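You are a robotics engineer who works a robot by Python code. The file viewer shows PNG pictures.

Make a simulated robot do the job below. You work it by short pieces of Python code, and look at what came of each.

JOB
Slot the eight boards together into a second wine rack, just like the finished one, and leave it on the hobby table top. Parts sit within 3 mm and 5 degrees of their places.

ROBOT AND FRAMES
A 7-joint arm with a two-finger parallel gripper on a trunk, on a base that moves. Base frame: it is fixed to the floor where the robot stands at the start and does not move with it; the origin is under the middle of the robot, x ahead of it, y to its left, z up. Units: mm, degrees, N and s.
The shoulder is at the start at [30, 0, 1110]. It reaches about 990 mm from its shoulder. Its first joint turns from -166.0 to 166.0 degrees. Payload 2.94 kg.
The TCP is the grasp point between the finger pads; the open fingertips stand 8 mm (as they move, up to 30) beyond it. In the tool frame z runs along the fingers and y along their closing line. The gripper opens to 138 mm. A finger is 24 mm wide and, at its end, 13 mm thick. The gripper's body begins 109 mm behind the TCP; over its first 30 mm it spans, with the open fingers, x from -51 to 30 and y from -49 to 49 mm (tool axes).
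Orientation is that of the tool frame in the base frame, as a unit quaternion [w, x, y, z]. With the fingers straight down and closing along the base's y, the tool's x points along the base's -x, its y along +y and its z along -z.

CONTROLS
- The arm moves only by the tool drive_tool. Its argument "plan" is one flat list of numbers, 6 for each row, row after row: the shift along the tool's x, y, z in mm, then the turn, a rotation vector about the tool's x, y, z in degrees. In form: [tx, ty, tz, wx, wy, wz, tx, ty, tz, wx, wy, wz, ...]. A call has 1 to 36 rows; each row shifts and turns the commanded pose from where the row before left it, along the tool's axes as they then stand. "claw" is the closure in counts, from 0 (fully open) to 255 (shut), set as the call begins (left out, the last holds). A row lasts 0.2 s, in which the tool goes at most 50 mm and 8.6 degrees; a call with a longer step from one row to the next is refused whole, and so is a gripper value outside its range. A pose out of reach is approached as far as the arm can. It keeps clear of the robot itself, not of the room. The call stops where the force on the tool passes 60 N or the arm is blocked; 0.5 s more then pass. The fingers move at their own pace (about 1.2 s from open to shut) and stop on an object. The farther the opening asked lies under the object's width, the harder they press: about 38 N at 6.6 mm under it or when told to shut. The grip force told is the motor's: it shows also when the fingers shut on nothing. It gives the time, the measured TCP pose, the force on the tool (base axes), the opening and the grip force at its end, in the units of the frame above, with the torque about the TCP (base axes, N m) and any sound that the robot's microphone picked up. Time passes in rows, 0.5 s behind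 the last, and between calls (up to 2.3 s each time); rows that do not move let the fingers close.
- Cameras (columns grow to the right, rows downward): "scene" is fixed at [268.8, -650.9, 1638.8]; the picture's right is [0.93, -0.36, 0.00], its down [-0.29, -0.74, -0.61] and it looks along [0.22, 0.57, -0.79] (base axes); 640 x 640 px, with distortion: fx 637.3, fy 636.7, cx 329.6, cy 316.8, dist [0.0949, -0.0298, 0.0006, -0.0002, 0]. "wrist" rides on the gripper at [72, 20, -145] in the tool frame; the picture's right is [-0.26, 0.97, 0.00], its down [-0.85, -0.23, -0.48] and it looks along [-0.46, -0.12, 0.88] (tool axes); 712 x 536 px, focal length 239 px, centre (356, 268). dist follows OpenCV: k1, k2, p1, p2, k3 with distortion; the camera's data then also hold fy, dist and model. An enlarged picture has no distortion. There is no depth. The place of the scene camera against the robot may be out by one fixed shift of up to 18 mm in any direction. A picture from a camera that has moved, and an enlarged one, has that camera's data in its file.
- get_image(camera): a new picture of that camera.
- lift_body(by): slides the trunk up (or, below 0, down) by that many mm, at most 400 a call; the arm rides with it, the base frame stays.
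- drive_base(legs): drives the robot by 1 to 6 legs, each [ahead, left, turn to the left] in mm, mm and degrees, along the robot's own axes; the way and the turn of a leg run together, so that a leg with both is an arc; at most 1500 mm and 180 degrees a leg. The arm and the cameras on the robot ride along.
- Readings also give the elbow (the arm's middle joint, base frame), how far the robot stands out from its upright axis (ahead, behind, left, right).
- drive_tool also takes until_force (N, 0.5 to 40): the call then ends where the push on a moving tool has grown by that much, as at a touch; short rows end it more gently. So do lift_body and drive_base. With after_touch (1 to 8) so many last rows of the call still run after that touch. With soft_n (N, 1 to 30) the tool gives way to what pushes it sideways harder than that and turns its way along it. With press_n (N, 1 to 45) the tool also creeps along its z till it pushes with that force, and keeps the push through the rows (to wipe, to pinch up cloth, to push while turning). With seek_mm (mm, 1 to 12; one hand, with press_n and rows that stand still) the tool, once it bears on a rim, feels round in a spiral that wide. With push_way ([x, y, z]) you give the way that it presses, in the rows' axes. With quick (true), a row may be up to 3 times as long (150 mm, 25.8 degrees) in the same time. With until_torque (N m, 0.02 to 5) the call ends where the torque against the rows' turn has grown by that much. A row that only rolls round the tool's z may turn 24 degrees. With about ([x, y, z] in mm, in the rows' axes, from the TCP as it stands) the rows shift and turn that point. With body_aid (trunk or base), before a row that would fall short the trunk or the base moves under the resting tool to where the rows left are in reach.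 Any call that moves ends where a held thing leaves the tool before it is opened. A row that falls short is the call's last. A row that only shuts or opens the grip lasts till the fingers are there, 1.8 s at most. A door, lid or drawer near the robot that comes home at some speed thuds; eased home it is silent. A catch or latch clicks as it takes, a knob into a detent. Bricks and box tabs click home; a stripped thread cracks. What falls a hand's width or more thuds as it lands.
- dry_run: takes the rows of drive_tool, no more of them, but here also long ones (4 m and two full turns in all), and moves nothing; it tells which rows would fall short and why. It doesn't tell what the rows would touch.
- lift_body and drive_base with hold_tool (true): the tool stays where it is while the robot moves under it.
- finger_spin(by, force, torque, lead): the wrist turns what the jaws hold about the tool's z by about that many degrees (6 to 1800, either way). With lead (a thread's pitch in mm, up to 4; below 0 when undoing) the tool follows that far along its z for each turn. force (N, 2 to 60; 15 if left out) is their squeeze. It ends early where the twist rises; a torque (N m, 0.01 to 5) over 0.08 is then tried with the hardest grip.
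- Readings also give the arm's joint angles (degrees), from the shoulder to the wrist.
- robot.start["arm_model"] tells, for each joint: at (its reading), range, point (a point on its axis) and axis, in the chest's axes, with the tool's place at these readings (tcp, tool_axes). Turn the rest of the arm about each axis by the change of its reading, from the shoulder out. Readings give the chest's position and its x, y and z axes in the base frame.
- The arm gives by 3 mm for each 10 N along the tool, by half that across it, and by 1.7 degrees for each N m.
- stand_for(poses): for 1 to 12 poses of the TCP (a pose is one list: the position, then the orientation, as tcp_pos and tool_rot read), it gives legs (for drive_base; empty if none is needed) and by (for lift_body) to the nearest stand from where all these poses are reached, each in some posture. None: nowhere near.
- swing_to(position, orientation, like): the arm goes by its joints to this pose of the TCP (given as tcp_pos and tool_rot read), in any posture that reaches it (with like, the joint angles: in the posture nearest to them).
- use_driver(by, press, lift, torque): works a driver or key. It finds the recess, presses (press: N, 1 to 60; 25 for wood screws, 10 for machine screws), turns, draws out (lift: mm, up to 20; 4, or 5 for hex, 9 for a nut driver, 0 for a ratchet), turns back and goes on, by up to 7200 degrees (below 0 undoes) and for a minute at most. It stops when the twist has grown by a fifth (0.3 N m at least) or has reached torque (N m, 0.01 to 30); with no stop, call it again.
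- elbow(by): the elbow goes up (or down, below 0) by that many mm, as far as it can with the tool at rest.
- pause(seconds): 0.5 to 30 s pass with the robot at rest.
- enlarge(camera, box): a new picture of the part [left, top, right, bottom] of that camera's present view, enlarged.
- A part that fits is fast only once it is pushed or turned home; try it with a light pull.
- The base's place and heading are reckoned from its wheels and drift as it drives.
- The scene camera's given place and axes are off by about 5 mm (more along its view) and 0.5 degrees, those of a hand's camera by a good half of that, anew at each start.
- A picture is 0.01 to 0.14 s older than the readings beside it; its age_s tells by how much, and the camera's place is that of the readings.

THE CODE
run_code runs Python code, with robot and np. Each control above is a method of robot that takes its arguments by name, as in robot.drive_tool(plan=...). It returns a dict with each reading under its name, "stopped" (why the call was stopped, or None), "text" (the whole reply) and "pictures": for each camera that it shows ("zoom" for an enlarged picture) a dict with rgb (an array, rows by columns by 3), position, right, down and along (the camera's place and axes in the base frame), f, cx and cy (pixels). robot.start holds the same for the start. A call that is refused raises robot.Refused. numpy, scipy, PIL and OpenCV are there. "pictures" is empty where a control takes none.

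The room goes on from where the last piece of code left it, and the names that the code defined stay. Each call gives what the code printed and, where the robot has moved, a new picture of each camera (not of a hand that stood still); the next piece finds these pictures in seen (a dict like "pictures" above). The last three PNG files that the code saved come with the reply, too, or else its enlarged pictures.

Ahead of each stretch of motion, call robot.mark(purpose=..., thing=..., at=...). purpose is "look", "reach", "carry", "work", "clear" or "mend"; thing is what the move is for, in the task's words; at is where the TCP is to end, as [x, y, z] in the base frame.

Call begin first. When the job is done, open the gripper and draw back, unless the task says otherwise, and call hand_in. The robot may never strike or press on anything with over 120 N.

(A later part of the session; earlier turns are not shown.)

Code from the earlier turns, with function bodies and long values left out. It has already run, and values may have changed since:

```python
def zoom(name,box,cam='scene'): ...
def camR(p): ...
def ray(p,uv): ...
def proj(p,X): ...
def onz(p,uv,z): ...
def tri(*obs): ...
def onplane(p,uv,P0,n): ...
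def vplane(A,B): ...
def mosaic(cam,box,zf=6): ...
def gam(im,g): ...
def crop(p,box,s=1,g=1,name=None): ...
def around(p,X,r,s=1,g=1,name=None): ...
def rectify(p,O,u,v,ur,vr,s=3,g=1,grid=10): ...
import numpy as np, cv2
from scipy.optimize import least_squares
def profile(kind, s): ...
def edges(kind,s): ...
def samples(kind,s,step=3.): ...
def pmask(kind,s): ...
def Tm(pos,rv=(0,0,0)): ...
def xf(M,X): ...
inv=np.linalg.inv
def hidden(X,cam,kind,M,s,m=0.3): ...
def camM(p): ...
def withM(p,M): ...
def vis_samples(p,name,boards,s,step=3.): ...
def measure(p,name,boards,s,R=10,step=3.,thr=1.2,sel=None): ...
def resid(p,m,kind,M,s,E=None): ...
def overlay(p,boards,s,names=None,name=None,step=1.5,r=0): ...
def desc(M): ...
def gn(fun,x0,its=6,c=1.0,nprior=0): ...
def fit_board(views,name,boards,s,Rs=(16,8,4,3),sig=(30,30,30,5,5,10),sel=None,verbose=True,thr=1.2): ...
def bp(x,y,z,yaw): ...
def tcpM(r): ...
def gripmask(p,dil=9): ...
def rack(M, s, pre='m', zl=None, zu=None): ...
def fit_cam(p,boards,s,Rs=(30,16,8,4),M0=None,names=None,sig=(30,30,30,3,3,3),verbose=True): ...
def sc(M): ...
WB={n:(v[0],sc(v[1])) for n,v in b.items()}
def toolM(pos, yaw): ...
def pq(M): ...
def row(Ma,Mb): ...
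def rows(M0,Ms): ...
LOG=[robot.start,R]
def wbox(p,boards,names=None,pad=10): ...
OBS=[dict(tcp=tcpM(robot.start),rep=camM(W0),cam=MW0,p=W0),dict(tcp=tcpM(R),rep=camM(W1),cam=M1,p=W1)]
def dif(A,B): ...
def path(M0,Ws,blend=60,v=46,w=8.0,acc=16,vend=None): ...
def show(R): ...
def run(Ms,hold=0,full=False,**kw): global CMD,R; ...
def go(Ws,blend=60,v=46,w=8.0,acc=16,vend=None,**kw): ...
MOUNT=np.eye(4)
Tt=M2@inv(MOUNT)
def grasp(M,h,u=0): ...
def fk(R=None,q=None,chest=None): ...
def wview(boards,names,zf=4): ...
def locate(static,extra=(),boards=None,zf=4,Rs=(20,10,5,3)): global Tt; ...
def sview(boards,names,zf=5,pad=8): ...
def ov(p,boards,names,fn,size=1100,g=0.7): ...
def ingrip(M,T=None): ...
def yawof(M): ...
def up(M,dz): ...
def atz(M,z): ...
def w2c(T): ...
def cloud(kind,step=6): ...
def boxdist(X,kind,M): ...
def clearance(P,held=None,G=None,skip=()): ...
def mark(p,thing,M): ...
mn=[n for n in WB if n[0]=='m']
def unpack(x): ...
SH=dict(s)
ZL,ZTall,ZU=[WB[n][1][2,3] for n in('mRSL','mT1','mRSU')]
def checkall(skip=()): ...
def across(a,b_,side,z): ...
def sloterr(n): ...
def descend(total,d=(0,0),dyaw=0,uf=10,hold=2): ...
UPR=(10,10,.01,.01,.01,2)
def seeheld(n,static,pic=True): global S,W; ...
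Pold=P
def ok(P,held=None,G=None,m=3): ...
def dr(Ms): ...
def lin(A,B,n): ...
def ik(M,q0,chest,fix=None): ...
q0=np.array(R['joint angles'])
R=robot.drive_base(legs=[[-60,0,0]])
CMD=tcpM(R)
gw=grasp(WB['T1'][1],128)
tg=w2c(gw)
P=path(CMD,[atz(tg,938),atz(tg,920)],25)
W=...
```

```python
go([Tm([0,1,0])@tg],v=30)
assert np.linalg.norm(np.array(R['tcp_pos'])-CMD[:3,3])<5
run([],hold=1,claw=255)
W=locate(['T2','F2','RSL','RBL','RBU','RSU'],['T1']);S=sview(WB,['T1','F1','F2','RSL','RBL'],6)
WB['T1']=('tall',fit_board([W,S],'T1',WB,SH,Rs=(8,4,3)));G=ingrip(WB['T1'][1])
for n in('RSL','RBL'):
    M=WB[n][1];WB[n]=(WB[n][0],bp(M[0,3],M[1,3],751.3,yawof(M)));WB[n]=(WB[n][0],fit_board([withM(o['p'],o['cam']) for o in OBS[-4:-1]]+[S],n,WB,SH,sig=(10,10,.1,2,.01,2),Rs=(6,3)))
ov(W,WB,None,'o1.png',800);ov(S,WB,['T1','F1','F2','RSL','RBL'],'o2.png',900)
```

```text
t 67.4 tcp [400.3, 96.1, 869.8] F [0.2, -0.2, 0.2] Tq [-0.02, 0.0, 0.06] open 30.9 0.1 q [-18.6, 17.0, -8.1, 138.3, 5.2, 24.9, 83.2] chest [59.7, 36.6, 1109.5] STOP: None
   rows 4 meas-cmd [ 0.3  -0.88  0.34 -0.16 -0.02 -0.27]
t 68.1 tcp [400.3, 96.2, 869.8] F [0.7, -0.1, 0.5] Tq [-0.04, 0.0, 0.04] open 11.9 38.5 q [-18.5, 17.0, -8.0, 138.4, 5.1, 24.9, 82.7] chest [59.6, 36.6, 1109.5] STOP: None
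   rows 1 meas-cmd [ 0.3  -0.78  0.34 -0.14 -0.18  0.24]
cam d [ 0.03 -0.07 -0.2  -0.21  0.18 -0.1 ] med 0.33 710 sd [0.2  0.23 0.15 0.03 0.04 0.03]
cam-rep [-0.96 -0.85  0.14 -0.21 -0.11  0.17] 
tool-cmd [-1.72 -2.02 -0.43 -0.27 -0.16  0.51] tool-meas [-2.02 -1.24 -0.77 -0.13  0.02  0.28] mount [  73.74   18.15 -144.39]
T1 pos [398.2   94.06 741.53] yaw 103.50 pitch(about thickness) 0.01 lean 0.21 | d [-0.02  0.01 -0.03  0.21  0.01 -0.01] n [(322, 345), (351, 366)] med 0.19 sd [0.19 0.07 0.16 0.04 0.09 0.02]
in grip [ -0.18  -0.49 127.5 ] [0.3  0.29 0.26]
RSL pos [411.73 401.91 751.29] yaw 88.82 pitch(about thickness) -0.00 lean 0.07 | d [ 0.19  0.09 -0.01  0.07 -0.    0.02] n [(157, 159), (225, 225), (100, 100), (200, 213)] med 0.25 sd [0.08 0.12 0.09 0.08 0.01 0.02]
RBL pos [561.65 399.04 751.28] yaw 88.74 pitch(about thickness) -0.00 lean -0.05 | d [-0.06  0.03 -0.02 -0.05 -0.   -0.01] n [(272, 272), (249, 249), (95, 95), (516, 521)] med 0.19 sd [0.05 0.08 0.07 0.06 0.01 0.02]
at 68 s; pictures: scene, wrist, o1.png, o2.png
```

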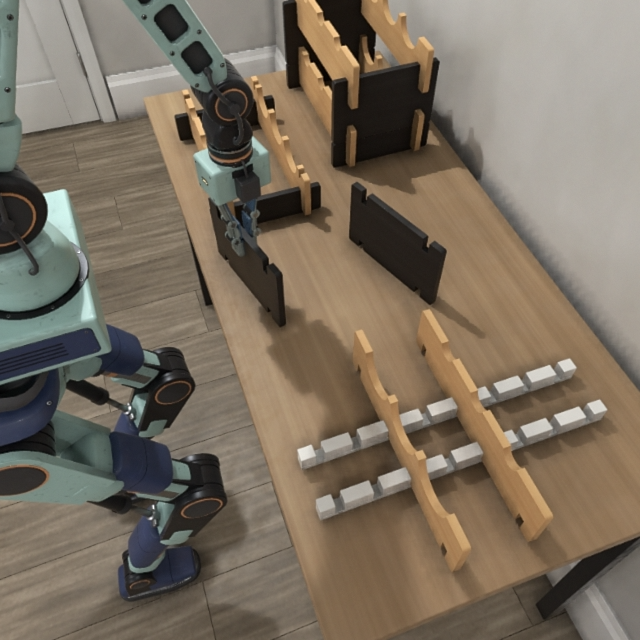

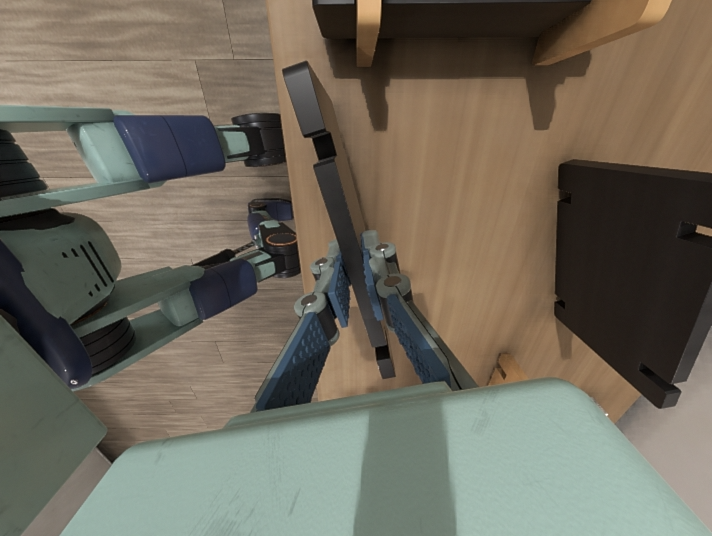

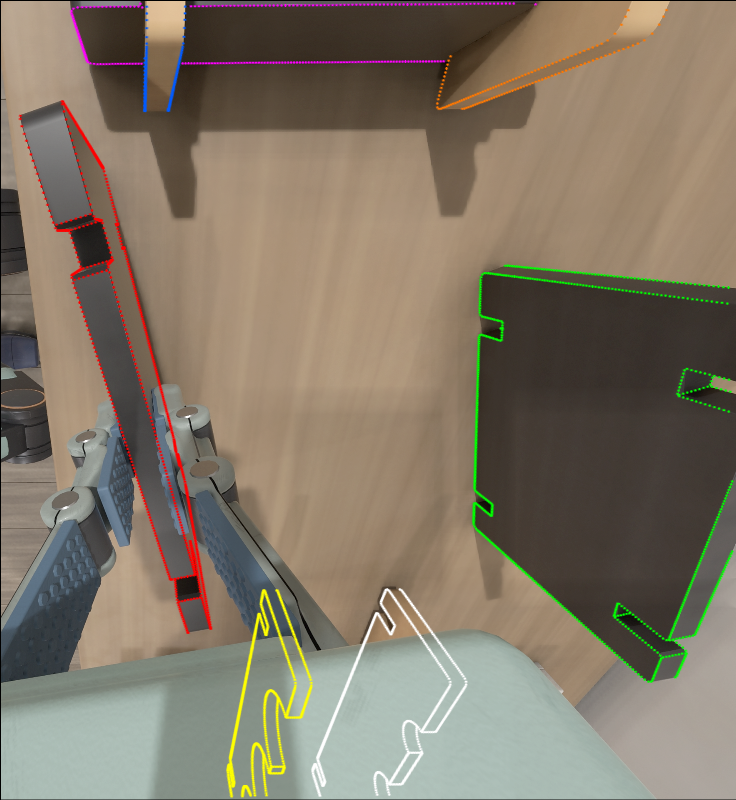

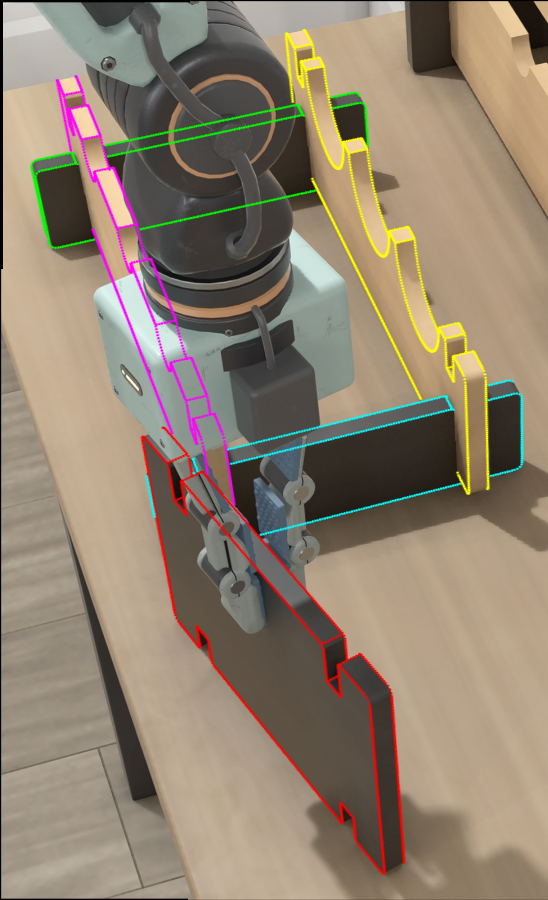

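```python
def placeT(n,goal):
    Ge=inv(toolM(Tt[:3,3],yawof(Tt)))@WB[n][1]
    T=toolM([0,0,0],yawof(goal)+yawof(Tt)-yawof(WB[n][1]));T[:3,3]=goal[:3,3]-T[:3,:3]@Ge[:3,3]
    return w2c(T)
def minj2(P):
    q=np.array(R['joint angles']);out=[]
    for M in P:q=ik(M,q,R['chest position']);out.append(q)
    out=np.array(out);print('joint min',out.min(0),'max',out.max(0));return out[:,1].min()
goal,slots=across('RBL','RSL',[0,1,0],ZTall-0.2)
OFF=np.array([-2.6,-2.0,-0.3]);OFFY=0.3
tp=placeT('T1',goal);hv=slots[0][2]+6-goal[2,3]
P=path(CMD,[up(CMD,25),toolM([465,88,1005],108),toolM([488,380,1005],165),atz(tp,1005),up(tp,hv)],[20,45,100,30],vend=12)
if ok(P,'T1',G) and minj2(P)>4:
    mark('carry','first tall dark end board',tp);run(P,hold=2);print(R.get('mean force'))
    e=seeheld('T1',['F1','F2','RBL','RSL','T2']+mn);ov(W,WB,None,'o1.png',1100)
    for n in('RSL','RBL'):fit_board([S],n,WB,SH,sig=UPR,Rs=(6,3))
```

```text
slots [564.87 549.01 841.11] [414.93 551.87 841.12] apart 149.97
18 every row is in reach
clearance {'F2': (41.3, 0), 'RSL': (7.2, 17), 'T2': (56.1, 7), 'RBL': (6.6, 17), 'mT1': (66.6, 11), 'F1': (45.8, 17)} of 18
joint min [-55.6    8.    -8.    51.19   1.44  26.87  50.25] max [-16.17  52.81  -8.   137.87   6.56  77.67  83.98]
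t 72.3 tcp [489.4, 553.6, 975.1] F [0.6, 0.5, -2.2] Tq [0.01, -0.03, 0.0] open 11.9 37.6 q [-47.3, 52.9, 11.0, 51.9, -8.8, 75.8, 57.3] chest [59.8, 36.8, 1109.5] STOP: None
   rows 20 meas-cmd [-2.25  0.86  0.19  0.12  0.23 -0.01]
[-0.26, 0.31, -2.65]
cam d [-1.28  0.41  1.77 -0.14  0.15 -0.18] med 0.26 2066 sd [0.18 0.23 0.12 0.03 0.03 0.01]
cam-rep [-0.21 -2.56 -1.37  0.01 -0.15  0.22] 
tool-cmd [-1.69 -1.02 -0.13  0.08  0.04  0.26] tool-meas [ 0.57 -1.87 -0.32 -0.04 -0.19  0.28] mount [  73.3    19.94 -146.27]
T1 pos [489.96 551.39 847.13] yaw 178.86 pitch(about thickness) -0.36 lean 0.23 | d [ 0.09  0.02 -0.14  0.01 -0.03 -0.01] n [(321, 341), (445, 453)] med 0.25 sd [0.1  0.1  0.08 0.05 0.05 0.03]
in grip [ -0.08  -0.51 127.65] [0.3  0.32 0.27]
slot errors [0.11 0.88 5.55] [0.   1.01 6.49]
RSL pos [411.71 401.77 751.29] yaw 88.80 pitch(about thickness) -0.00 lean 0.07 | d [-0.14  0.01  0.   -0.   -0.   -0.01] n [(444, 450)] med 0.17 sd [0.25 0.06 0.01 0.01 0.01 0.03]
RBL pos [561.68 399.05 751.28] yaw 88.75 pitch(about thickness) -0.00 lean -0.05 | d [ 0.   -0.03  0.    0.   -0.    0.01] n [(485, 505)] med 0.20 sd [0.24 0.07 0.01 0.01 0.01 0.03]
at 72 s; pictures: scene, wrist, o2.png, o1.png
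```

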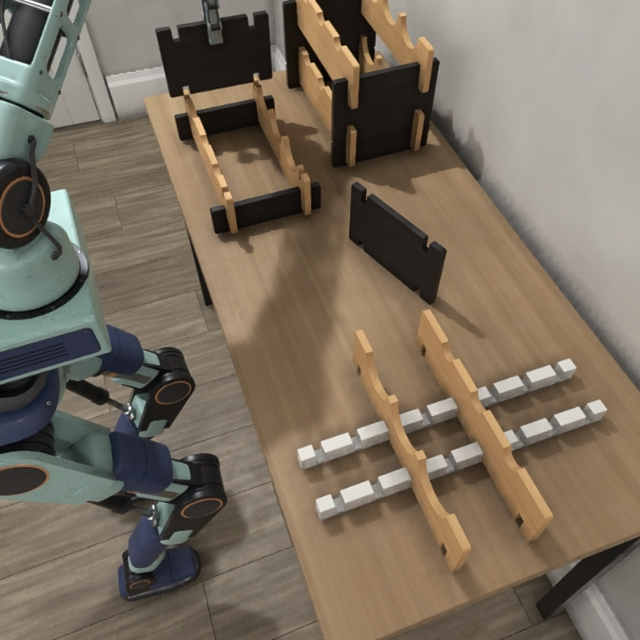

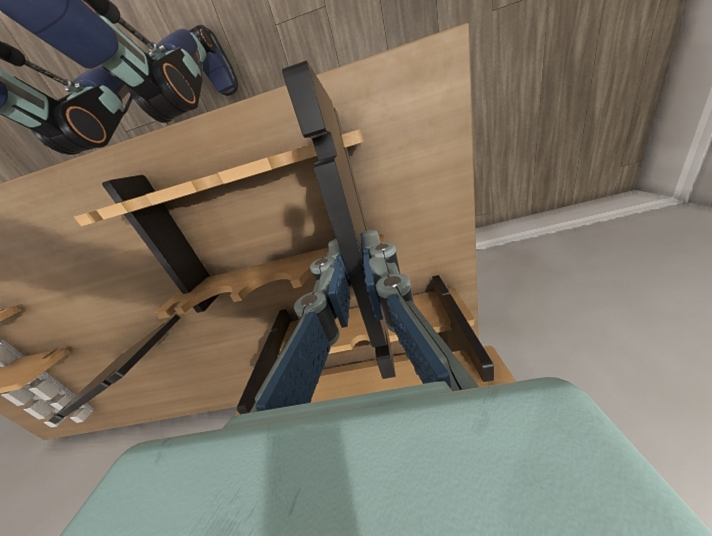

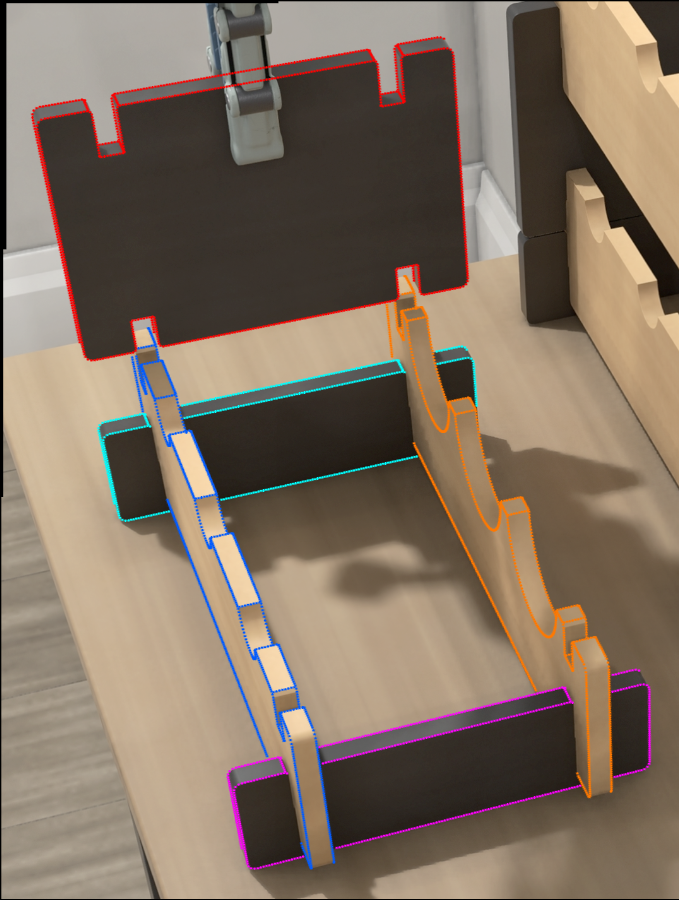

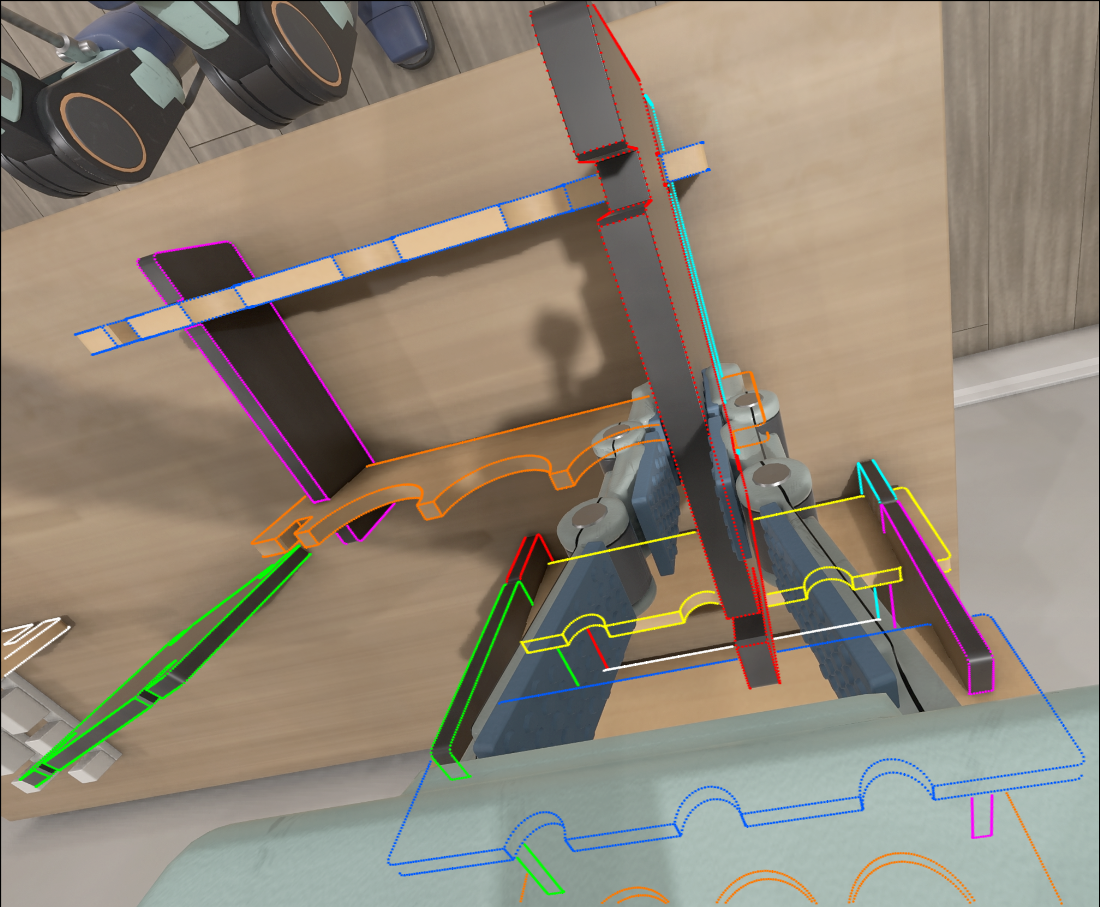

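```python
descend(WB['T1'][1][2,3]-goal[2,3]+1.8,d=(-0.05,-1.0))
e=seeheld('T1',['T2','RSU']+mn)
S=sview(WB,['T1','F1','F2','RSL','RBL'],6)
for n in('RSL','RBL','F1','F2'):fit_board([S],n,WB,SH,sig=UPR,Rs=(6,3))
ov(S,WB,['T1','F1','F2','RSL','RBL'],'o2.png',1000)
```

```text
t 75.1 tcp [488.9, 552.1, 929.0] F [-0.7, -0.2, 0.6] Tq [0.01, -0.03, -0.01] open 11.9 37.8 q [-47.3, 54.7, 10.4, 56.0, -9.1, 69.8, 57.7] chest [59.6, 36.5, 1109.5] STOP: None
   rows 13 meas-cmd [-2.7   0.36  0.94  0.11 -0.12 -0.01]
mean force [-1.2, -0.22, 0.24] []
cam d [-0.43  0.24  0.03 -0.1   0.2  -0.25] med 0.19 1000 sd [0.27 0.32 0.26 0.05 0.03 0.02]
cam-rep [-0.91 -1.48  0.09  0.03 -0.12  0.31] 
tool-cmd [-2.13 -1.09  1.74  0.07 -0.25  0.22] tool-meas [ 0.58 -1.45  0.8  -0.04 -0.13  0.23] mount [  72.41   19.34 -146.  ]
T1 pos [490.13 550.23 802.07] yaw 178.81 pitch(about thickness) -0.07 lean 0.25 | d [ 0.06  0.1  -0.23  0.03 -0.02 -0.01] n [(292, 318), (385, 393)] med 0.29 sd [0.13 0.15 0.09 0.07 0.06 0.03]
in grip [ -0.11  -0.59 127.73] [0.33 0.31 0.27]
slot errors [  0.28  -0.34 -39.12] [  0.18  -0.09 -38.96]
RSL pos [411.78 401.78 751.29] yaw 88.80 pitch(about thickness) -0.00 lean 0.07 | d [-0.12 -0.05  0.    0.   -0.   -0.02] n [(401, 407)] med 0.17 sd [0.25 0.07 0.01 0.01 0.01 0.03]
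RBL pos [561.71 398.88 751.28] yaw 88.74 pitch(about thickness) -0.00 lean -0.05 | d [-0.16 -0.07  0.    0.    0.    0.  ] n [(457, 464)] med 0.27 sd [0.24 0.07 0.01 0.01 0.01 0.03]
F1 pos [489.68 550.24 741.56] yaw 178.97 pitch(about thickness) 0.00 lean -0.00 | d [-0.04  0.05  0.   -0.    0.   -0.06] n [(104, 104)] med 0.12 sd [0.17 0.25 0.01 0.01 0.01 0.24]
F2 pos [483.34 250.19 741.56] yaw 178.96 pitch(about thickness) 0.00 lean -0.00 | d [ 0.21  0.18  0.   -0.    0.    0.01] n [(251, 251)] med 0.26 sd [0.14 0.11 0.01 0.01 0.01 0.1 ]
at 75 s; pictures: scene, wrist, o2.png
```

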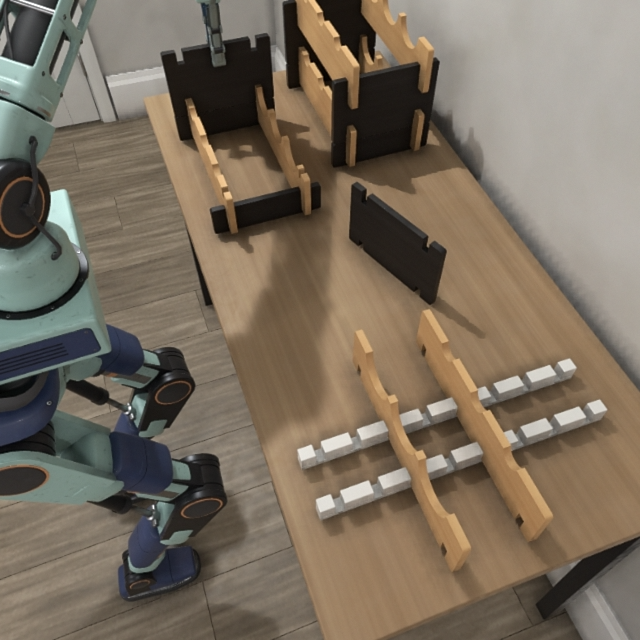

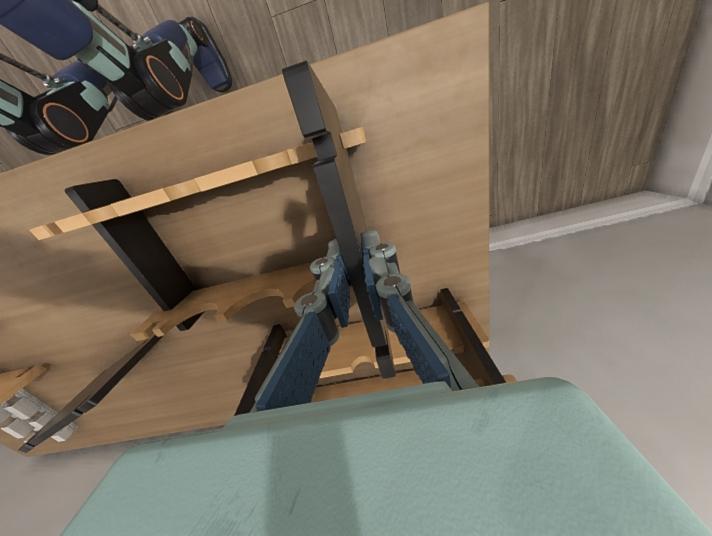

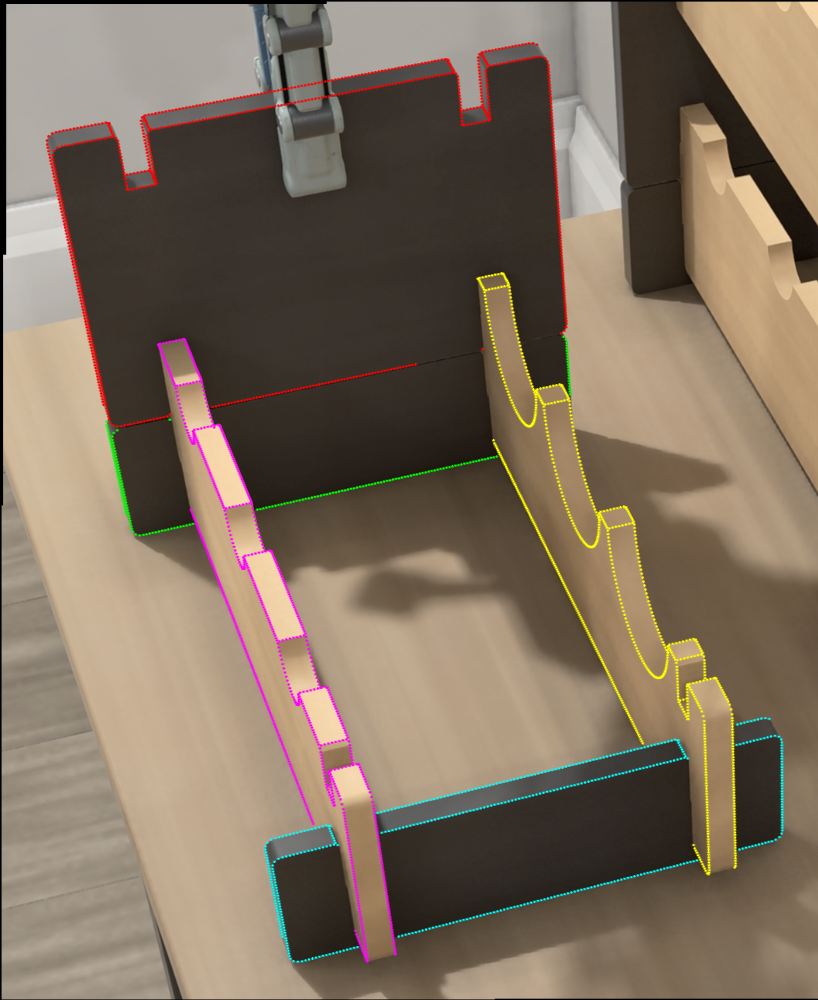

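```python
for n in('RSL','RBL','F1','F2'):WB[n]=(WB[n][0],fit_board([S],n,WB,SH,sig=UPR,Rs=(6,3),verbose=False))
mark('clear','first tall dark end board',up(CMD,70))
run([],hold=1,claw=196)
OFF=np.array([-1.5,-1.5,0.0]);OFFY=0.3
gw=grasp(WB['T2'][1],128);tg=w2c(gw)
P=path(CMD,[atz(CMD,1015),atz(tg,965),atz(tg,920)],[40,40])
if ok(P+path(P[-1],[tg])):
    mark('reach','second tall dark end board',tg);run(P)
    W=locate(['T2','F2','RSL','RBL','RSU','RBU']);print('grasp error',dif(Tt,gw),'in board frame',xf(inv(WB['T2'][1]),Tt[:3,3]))
    S=checkall()
```

```text
t 75.9 tcp [490.5, 553.7, 927.8] F [0.1, -0.1, -0.7] Tq [-0.02, 0.01, 0.01] open 31.2 0.1 q [-47.3, 54.8, 10.4, 56.1, -9.1, 69.7, 57.8] chest [59.7, 36.6, 1109.5] STOP: None
   rows 1 meas-cmd [-1.1   1.96 -0.26  0.11 -0.12 -0.01]
21 every row is in reach
clearance {'T1': (10.9, 0), 'mT1': (67.2, 8), 'T2': (10.0, 18)} of 21
t 79.8 tcp [652.1, 39.4, 921.7] F [0.7, 0.2, 0.4] Tq [0.02, 0.0, 0.01] open 31.2 0.1 q [-6.3, 40.2, -9.2, 84.8, 7.4, 55.6, 66.1] chest [59.6, 36.6, 1109.5] STOP: None
   rows 17 meas-cmd [-3.4  -2.91  1.7   0.25 -0.04  0.11]
cam d [ 1.05 -0.27  0.37 -0.08  0.21 -0.14] med 0.22 832 sd [0.2  0.51 0.27 0.1  0.04 0.04]
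cam-rep [ 0.04 -0.86 -0.46 -0.07 -0.12  0.22] 
tool-cmd [-2.4  -4.48  1.22  0.11  0.01  0.44] tool-meas [ 0.99 -1.57 -0.48 -0.14  0.05  0.33] mount [  72.91   19.98 -145.27]
grasp error [-0.9  -2.98 51.67  0.11  0.01  0.14] in board frame [ -2.52   1.83 179.67]
T1 edges found 376/410; T2 edges found 399/451; F1 edges found 96/104; F2 edges found 231/251; RBU edges found 569/604; RSL edges found 369/407; RSU edges found 464/515; RBL edges found 421/464;
at 80 s; pictures: scene, wrist, o2.png
```

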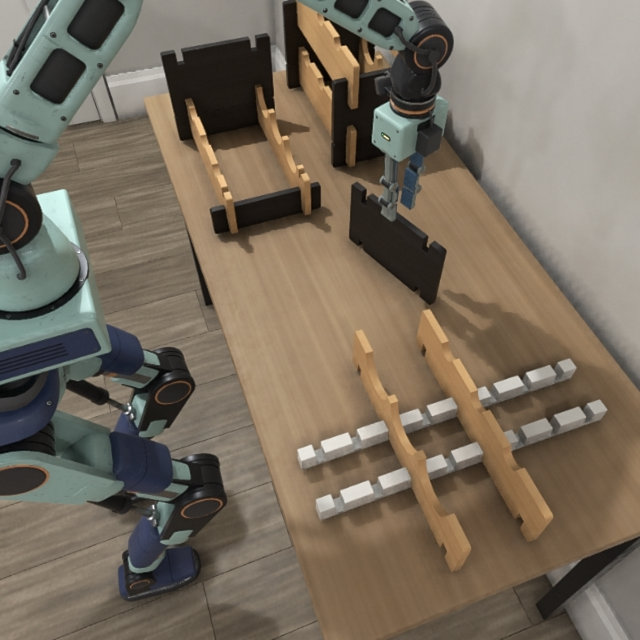

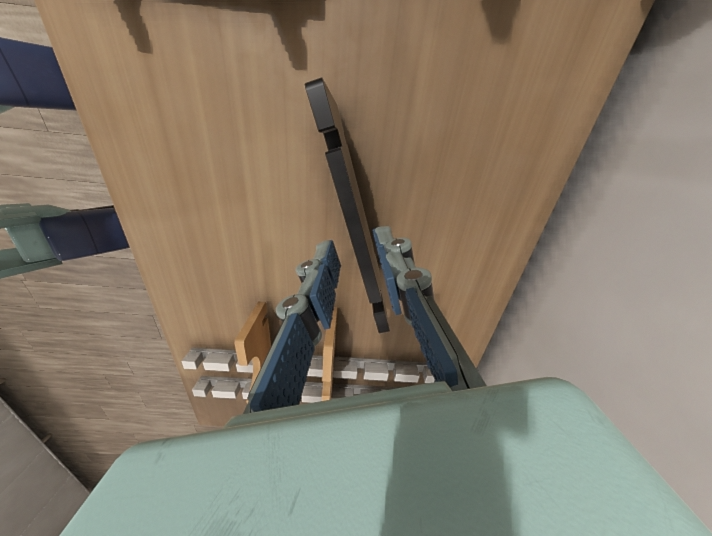

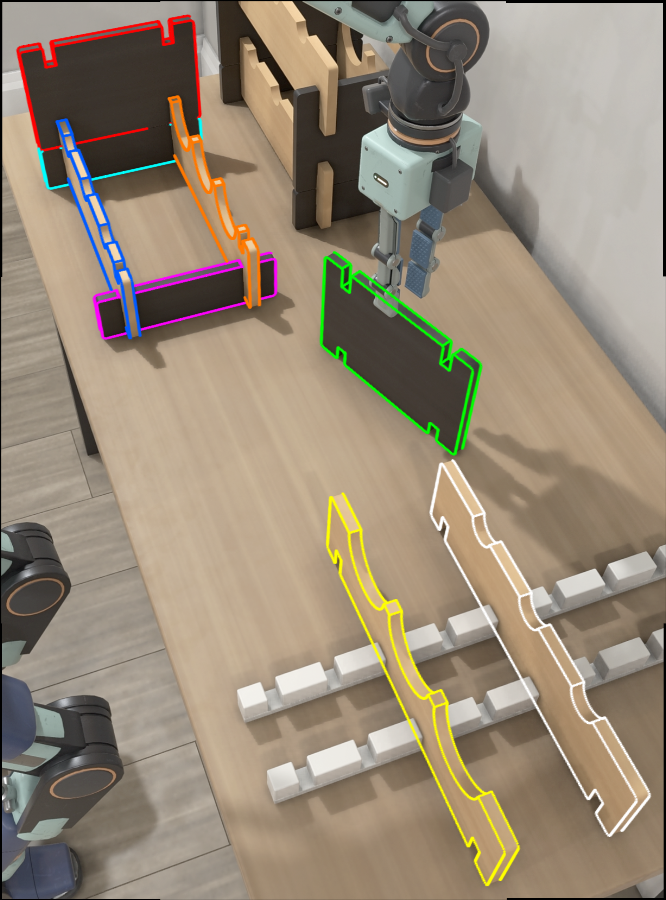

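```python
go([Tm([0.8,1.4,-0.8])@tg],v=30)
W=locate(['T2','RSU','RBU']);eb=xf(inv(WB['T2'][1]),Tt[:3,3]);print('in board frame',eb)
assert abs(eb[1])<1.5
run([],hold=1,claw=255)
W=locate(['T2','RSU','RBU']);S=sview(WB,['T1','T2','F1','F2','RSL','RBL'],6)
fit_board([S],'T2',WB,SH,Rs=(6,3),sig=(3,3,.1,1,.1,1))
WB['T2']=('tall',fit_board([W,S],'T2',WB,SH,Rs=(8,4,3)));G=ingrip(WB['T2'][1])
WB['T1']=('tall',fit_board([S],'T1',WB,SH,Rs=(6,3),sig=(3,3,.1,2,.1,1)))
for n in('RSL','RBL','F1','F2'):WB[n]=(WB[n][0],fit_board([S],n,WB,SH,sig=UPR,Rs=(6,3)))
ov(W,WB,None,'o1.png',800)
```

```text
t 81.0 tcp [653.7, 43.5, 868.8] F [-0.3, 0.2, 0.0] Tq [0.0, 0.01, 0.01] open 31.2 0.0 q [-6.3, 44.9, -8.6, 86.0, 8.2, 49.8, 65.8] chest [59.7, 36.6, 1109.5] STOP: None
   rows 4 meas-cmd [-2.6  -0.21  0.04  0.16  0.03  0.11]
cam d [ 1.33 -0.97  0.33 -0.15  0.08 -0.18] med 0.24 744 sd [0.14 0.29 0.18 0.07 0.04 0.03]
cam-rep [ 0.28 -0.21 -0.75 -0.15  0.01  0.2 ] 
tool-cmd [-2.68 -2.89 -0.35  0.05  0.05  0.43] tool-meas [-0.08 -2.68 -0.4  -0.11  0.02  0.32] mount [  71.62   18.09 -145.69]
in board frame [  0.14   0.35 126.85]
t 82.0 tcp [653.7, 43.5, 868.9] F [-0.2, 0.1, 0.6] Tq [0.04, 0.03, 0.03] open 11.7 37.9 q [-6.3, 44.9, -8.6, 86.0, 8.2, 49.8, 65.8] chest [59.7, 36.6, 1109.5] STOP: None
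   rows 1 meas-cmd [-2.6  -0.21  0.14  0.16  0.03  0.11]
cam d [ 2.18 -1.11  0.5  -0.13 -0.1  -0.28] med 0.30 630 sd [0.15 0.3  0.18 0.07 0.04 0.03]
cam-rep [ 1.13 -0.11 -0.96 -0.14  0.21  0.2 ] 
tool-cmd [-2.32 -2.77 -0.49  0.06  0.25  0.44] tool-meas [ 0.28 -2.56 -0.63 -0.1   0.22  0.33] mount [  71.62   18.09 -145.69]
T2 pos [654.15  40.79 741.56] yaw 109.14 pitch(about thickness) 0.02 lean -0.29 | d [-0.07 -0.14  0.   -0.29  0.02 -0.02] n [(427, 438)] med 0.20 sd [0.16 0.15 0.1  0.07 0.07 0.06]
T2 pos [654.14  40.85 741.22] yaw 109.16 pitch(about thickness) 0.04 lean -0.10 | d [-0.01 -0.15 -0.33 -0.1   0.04  0.01] n [(317, 341), (430, 438)] med 0.41 sd [0.13 0.09 0.11 0.04 0.06 0.03]
in grip [ -0.44   0.6  127.04] [-0.32 -0.17  0.13]
T1 pos [490.05 550.05 802.09] yaw 178.81 pitch(about thickness) -0.04 lean 0.11 | d [ 0.08  0.18  0.01 -0.14  0.02 -0.  ] n [(410, 413)] med 0.22 sd [0.14 0.31 0.1  0.14 0.07 0.15]
RSL pos [411.71 401.82 751.29] yaw 88.80 pitch(about thickness) -0.00 lean 0.07 | d [ 0.04  0.07  0.   -0.   -0.   -0.  ] n [(399, 406)] med 0.18 sd [0.25 0.07 0.01 0.01 0.01 0.03]
RBL pos [561.7  398.92 751.28] yaw 88.73 pitch(about thickness) -0.00 lean -0.05 | d [ 0.04  0.01 -0.   -0.    0.   -0.01] n [(458, 462)] med 0.17 sd [0.19 0.07 0.01 0.01 0.01 0.03]
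F1 pos [489.67 550.25 741.56] yaw 178.96 pitch(about thickness) 0.00 lean -0.00 | d [ 0.01 -0.01  0.   -0.    0.   -0.01] n [(104, 104)] med 0.13 sd [0.17 0.25 0.01 0.01 0.01 0.25]
F2 pos [483.33 250.25 741.56] yaw 179.00 pitch(about thickness) 0.00 lean -0.00 | d [ 0.02 -0.06  0.   -0.    0.    0.04] n [(251, 251)] med 0.27 sd [0.13 0.11 0.01 0.01 0.01 0.1 ]
at 82 s; pictures: scene, wrist, o1.png
```

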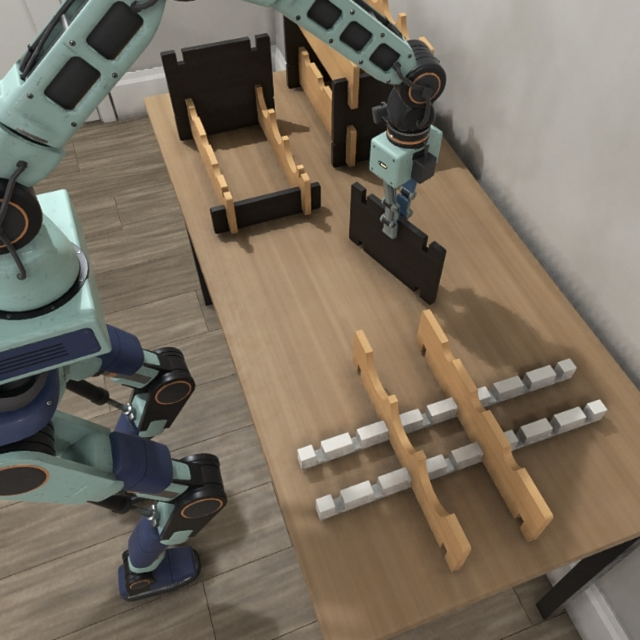

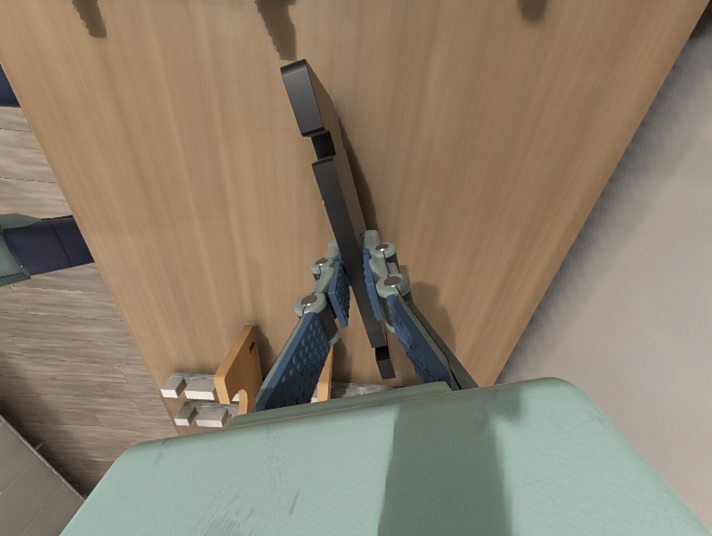

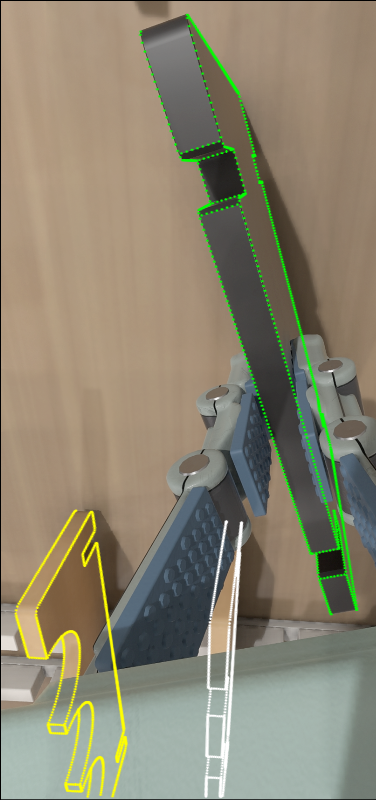

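```python
OBS[-1]['cam']=OBS[-2]['cam'];Tt=OBS[-1]['cam']@inv(MOUNT);W=withM(W,OBS[-1]['cam'])
WB['T2']=('tall',fit_board([W,S],'T2',WB,SH,Rs=(8,4,3)));G=ingrip(WB['T2'][1])
goal,slots=across('RBL','RSL',[0,-1,0],ZTall-0.2)
OFF=np.array([-2.1,-2.3,-0.1]);OFFY=0.3
tp=placeT('T2',goal);hv=slots[0][2]+6-goal[2,3]
P=path(CMD,[atz(CMD,1008),atz(tp,1008),up(tp,hv)],[70,30],vend=12)
if ok(P,'T2',G) and minj2(P)>4:
    clearance(P[:-3],'T2',G)
    mark('carry','second tall dark end board',tp);run(P,hold=2);print(R.get('mean force'))
    e=seeheld('T2',['F1','F2','RBL','RSL','T1']+mn);ov(W,WB,None,'o1.png',1100)
    for n in('RSL','RBL'):fit_board([S],n,WB,SH,sig=UPR,Rs=(6,3))
```

```text
T2 pos [654.12  40.76 741.52] yaw 109.14 pitch(about thickness) 0.04 lean -0.23 | d [-0.08  0.05  0.29 -0.13  0.   -0.02] n [(319, 342), (427, 438)] med 0.17 sd [0.12 0.08 0.1  0.04 0.06 0.03]
in grip [ -0.36   0.53 126.89] [-0.27 -0.1   0.14]
slots [558.3  248.96 841.11] [408.67 251.85 841.12] apart 149.66
15 every row is in reach
clearance {'RBL': (6.6, 14), 'RSL': (6.5, 14), 'F2': (45.9, 14)} of 15
joint min [-35.79  18.1   -8.6   82.1    3.17  50.99  26.65] max [ -6.45  44.19  -8.6  108.38   7.71  64.29  67.54]
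clearance {'RBL': (40.1, 11), 'RSL': (39.8, 11)} of 12
t 85.5 tcp [483.0, 251.6, 975.4] F [-0.1, 0.9, -2.3] Tq [0.01, 0.04, -0.01] open 11.7 38.0 q [-21.9, 19.9, 8.0, 108.6, -3.3, 51.9, 32.9] chest [59.8, 36.6, 1109.5] STOP: None
   rows 17 meas-cmd [-2.35 -0.66  1.31  0.    0.23 -0.22]
[-0.16, 0.36, -2.53]
cam d [-0.41  0.54  0.99 -0.09  0.21 -0.18] med 0.28 1905 sd [0.14 0.16 0.13 0.02 0.02 0.01]
cam-rep [-0.22 -1.67 -0.61  0.07 -0.12  0.26] 
tool-cmd [-2.33 -2.26  0.39 -0.03  0.11 -0.03] tool-meas [ 0.02 -1.6  -0.91 -0.03 -0.12  0.19] mount [  73.61   19.4  -145.01]
T2 pos [482.97 250.4  847.48] yaw 178.50 pitch(about thickness) -0.08 lean -0.20 | d [ 0.18  0.06 -0.12  0.03 -0.08 -0.05] n [(327, 347), (449, 454)] med 0.26 sd [0.1  0.09 0.08 0.04 0.05 0.03]
in grip [ -0.18   0.47 127.01] [-0.24 -0.03  0.2 ]
slot errors [-0.32 -0.52  6.26] [-0.71  0.5   6.47]
RSL pos [411.8  401.82 751.29] yaw 88.79 pitch(about thickness) -0.00 lean 0.07 | d [-0.   -0.09  0.    0.    0.   -0.  ] n [(201, 202)] med 0.26 sd [0.33 0.11 0.01 0.01 0.01 0.04]
RBL pos [561.81 398.9  751.28] yaw 88.69 pitch(about thickness) -0.00 lean -0.05 | d [-0.02 -0.11  0.    0.   -0.   -0.03] n [(136, 156)] med 0.18 sd [0.41 0.28 0.01 0.01 0.01 0.1 ]
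at 86 s; pictures: scene, wrist, o2.png, o1.png
```

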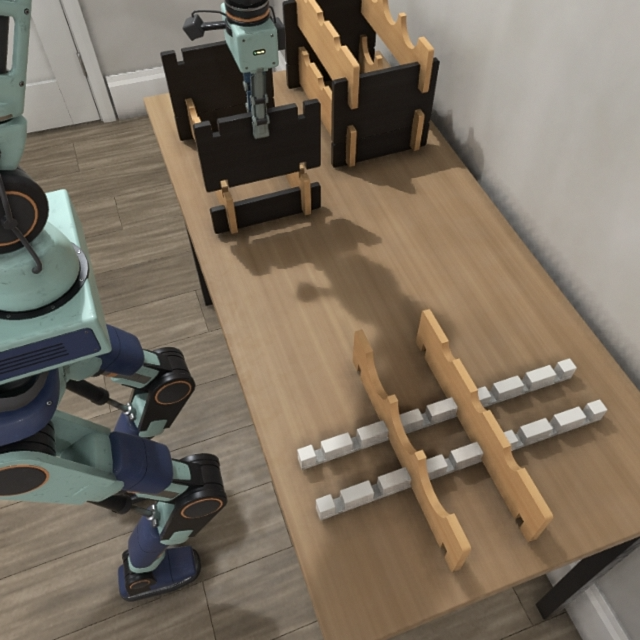

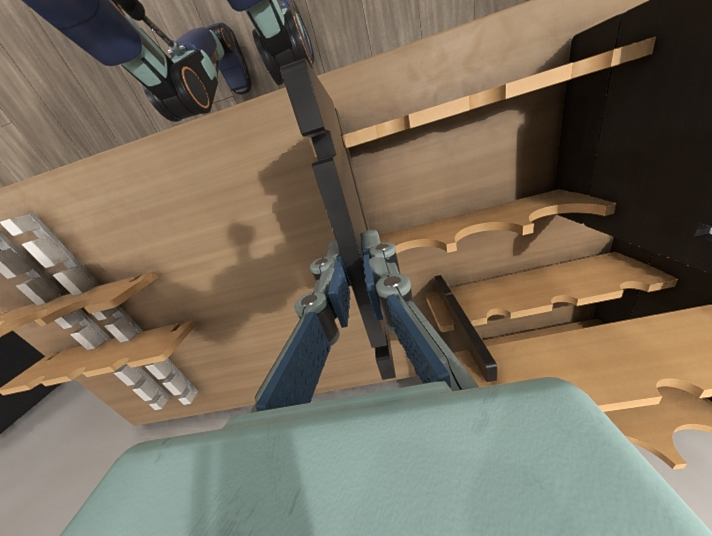

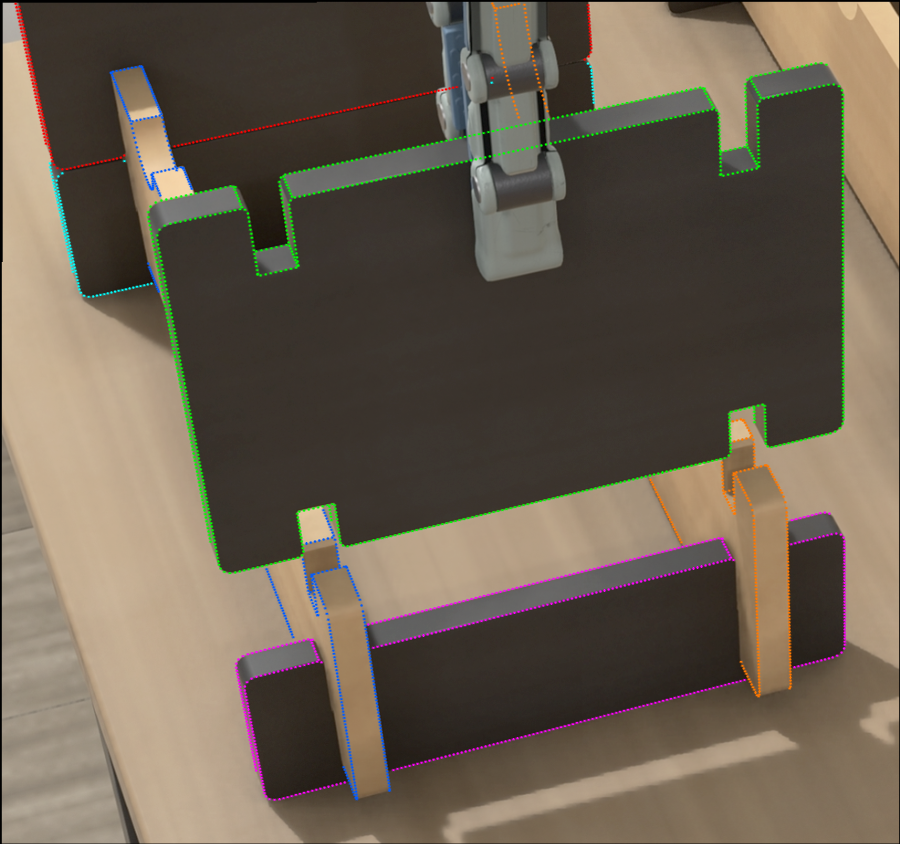

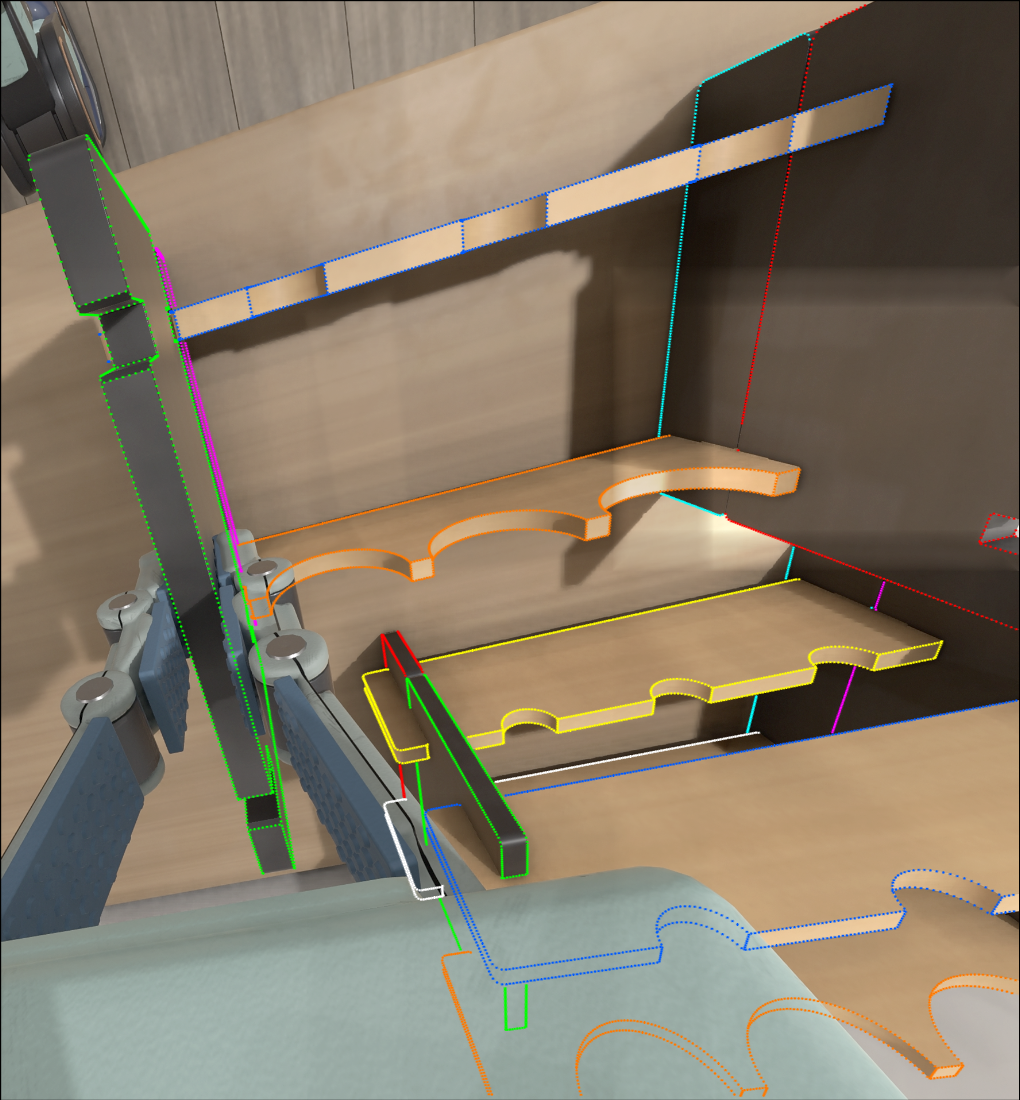

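```python
descend(WB['T2'][1][2,3]-goal[2,3]+1.8,d=(0.35,0.0),dyaw=0.15)
e=seeheld('T2',['RSU','RBU']+mn,pic=False)
S=sview(WB,['T1','T2','F1','F2','RSL','RBL'],6)
for n in('RSL','RBL','F1','F2'):fit_board([W,S],n,WB,SH,sig=UPR,Rs=(6,3))
for n in('T1','T2'):fit_board([S],n,WB,SH,Rs=(6,3),sig=(3,3,.1,2,.1,1))
ov(S,WB,['T1','T2','F1','F2','RSL','RBL'],'o2.png',1000)
```

```text
t 88.3 tcp [483.4, 253.8, 929.6] F [-0.6, 0.1, -0.5] Tq [0.01, -0.04, 0.0] open 11.7 37.7 q [-22.3, 24.4, 7.5, 110.8, -4.2, 45.3, 33.3] chest [59.6, 36.6, 1109.5] STOP: None
   rows 13 meas-cmd [-2.3   1.54  2.7   0.    0.23 -0.03]
mean force [-0.63, 0.17, -0.92] []
cam d [-1.7   0.48 -0.73 -0.19  0.19 -0.21] med 0.20 1361 sd [0.19 0.23 0.1  0.04 0.02 0.01]
cam-rep [-1.4  -2.65  0.87  0.01 -0.21  0.28] 
tool-cmd [-2.11 -1.8   2.06 -0.05  0.04  0.29] tool-meas [ 0.19 -3.34 -0.63 -0.06 -0.19  0.32] mount [  72.46   18.56 -143.71]
T2 pos [483.58 250.69 801.97] yaw 178.97 pitch(about thickness) -0.04 lean -0.13 | d [ 0.29  0.18 -0.11  0.08 -0.11 -0.07] n [(279, 293), (347, 352)] med 0.21 sd [0.12 0.17 0.09 0.07 0.06 0.03]
in grip [ -0.08   0.35 127.  ] [-0.18  0.    0.21]
slot errors [  0.31   0.37 -39.2 ] [ -0.11   0.19 -39.1 ]
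RSL pos [411.74 401.82 751.29] yaw 88.79 pitch(about thickness) 0.00 lean 0.07 | d [-0.   -0.03  0.   -0.    0.   -0.01] n [(205, 207), (209, 210)] med 0.25 sd [0.12 0.04 0.01 0.01 0.01 0.03]
RBL pos [561.72 398.99 751.28] yaw 88.79 pitch(about thickness) -0.00 lean -0.05 | d [ 0.06 -0.02 -0.    0.   -0.    0.06] n [(379, 394), (136, 180)] med 0.28 sd [0.11 0.06 0.01 0.01 0.01 0.03]
F1 pos [489.63 550.2  741.56] yaw 179.05 pitch(about thickness) 0.00 lean -0.00 | d [ 0.04  0.05 -0.    0.   -0.    0.09] n [(62, 62), (94, 94)] med 0.12 sd [0.15 0.12 0.01 0.01 0.01 0.13]
F2 pos [483.36 250.27 741.56] yaw 178.94 pitch(about thickness) 0.00 lean -0.00 | d [-0.03 -0.02 -0.   -0.    0.   -0.06] n [(53, 59), (123, 123)] med 0.18 sd [0.14 0.14 0.01 0.01 0.01 0.11]
T1 pos [489.96 550.09 802.09] yaw 178.86 pitch(about thickness) -0.06 lean 0.09 | d [ 0.09 -0.04  0.   -0.02 -0.01  0.04] n [(300, 359)] med 0.24 sd [0.16 0.33 0.1  0.15 0.08 0.21]
T2 pos [483.58 250.48 801.98] yaw 178.88 pitch(about thickness) -0.03 lean -0.10 | d [-0.01  0.21  0.02  0.02  0.02 -0.09] n [(345, 351)] med 0.34 sd [0.16 0.73 0.1  0.31 0.07 0.13]
at 88 s; pictures: scene, wrist, o2.png
```

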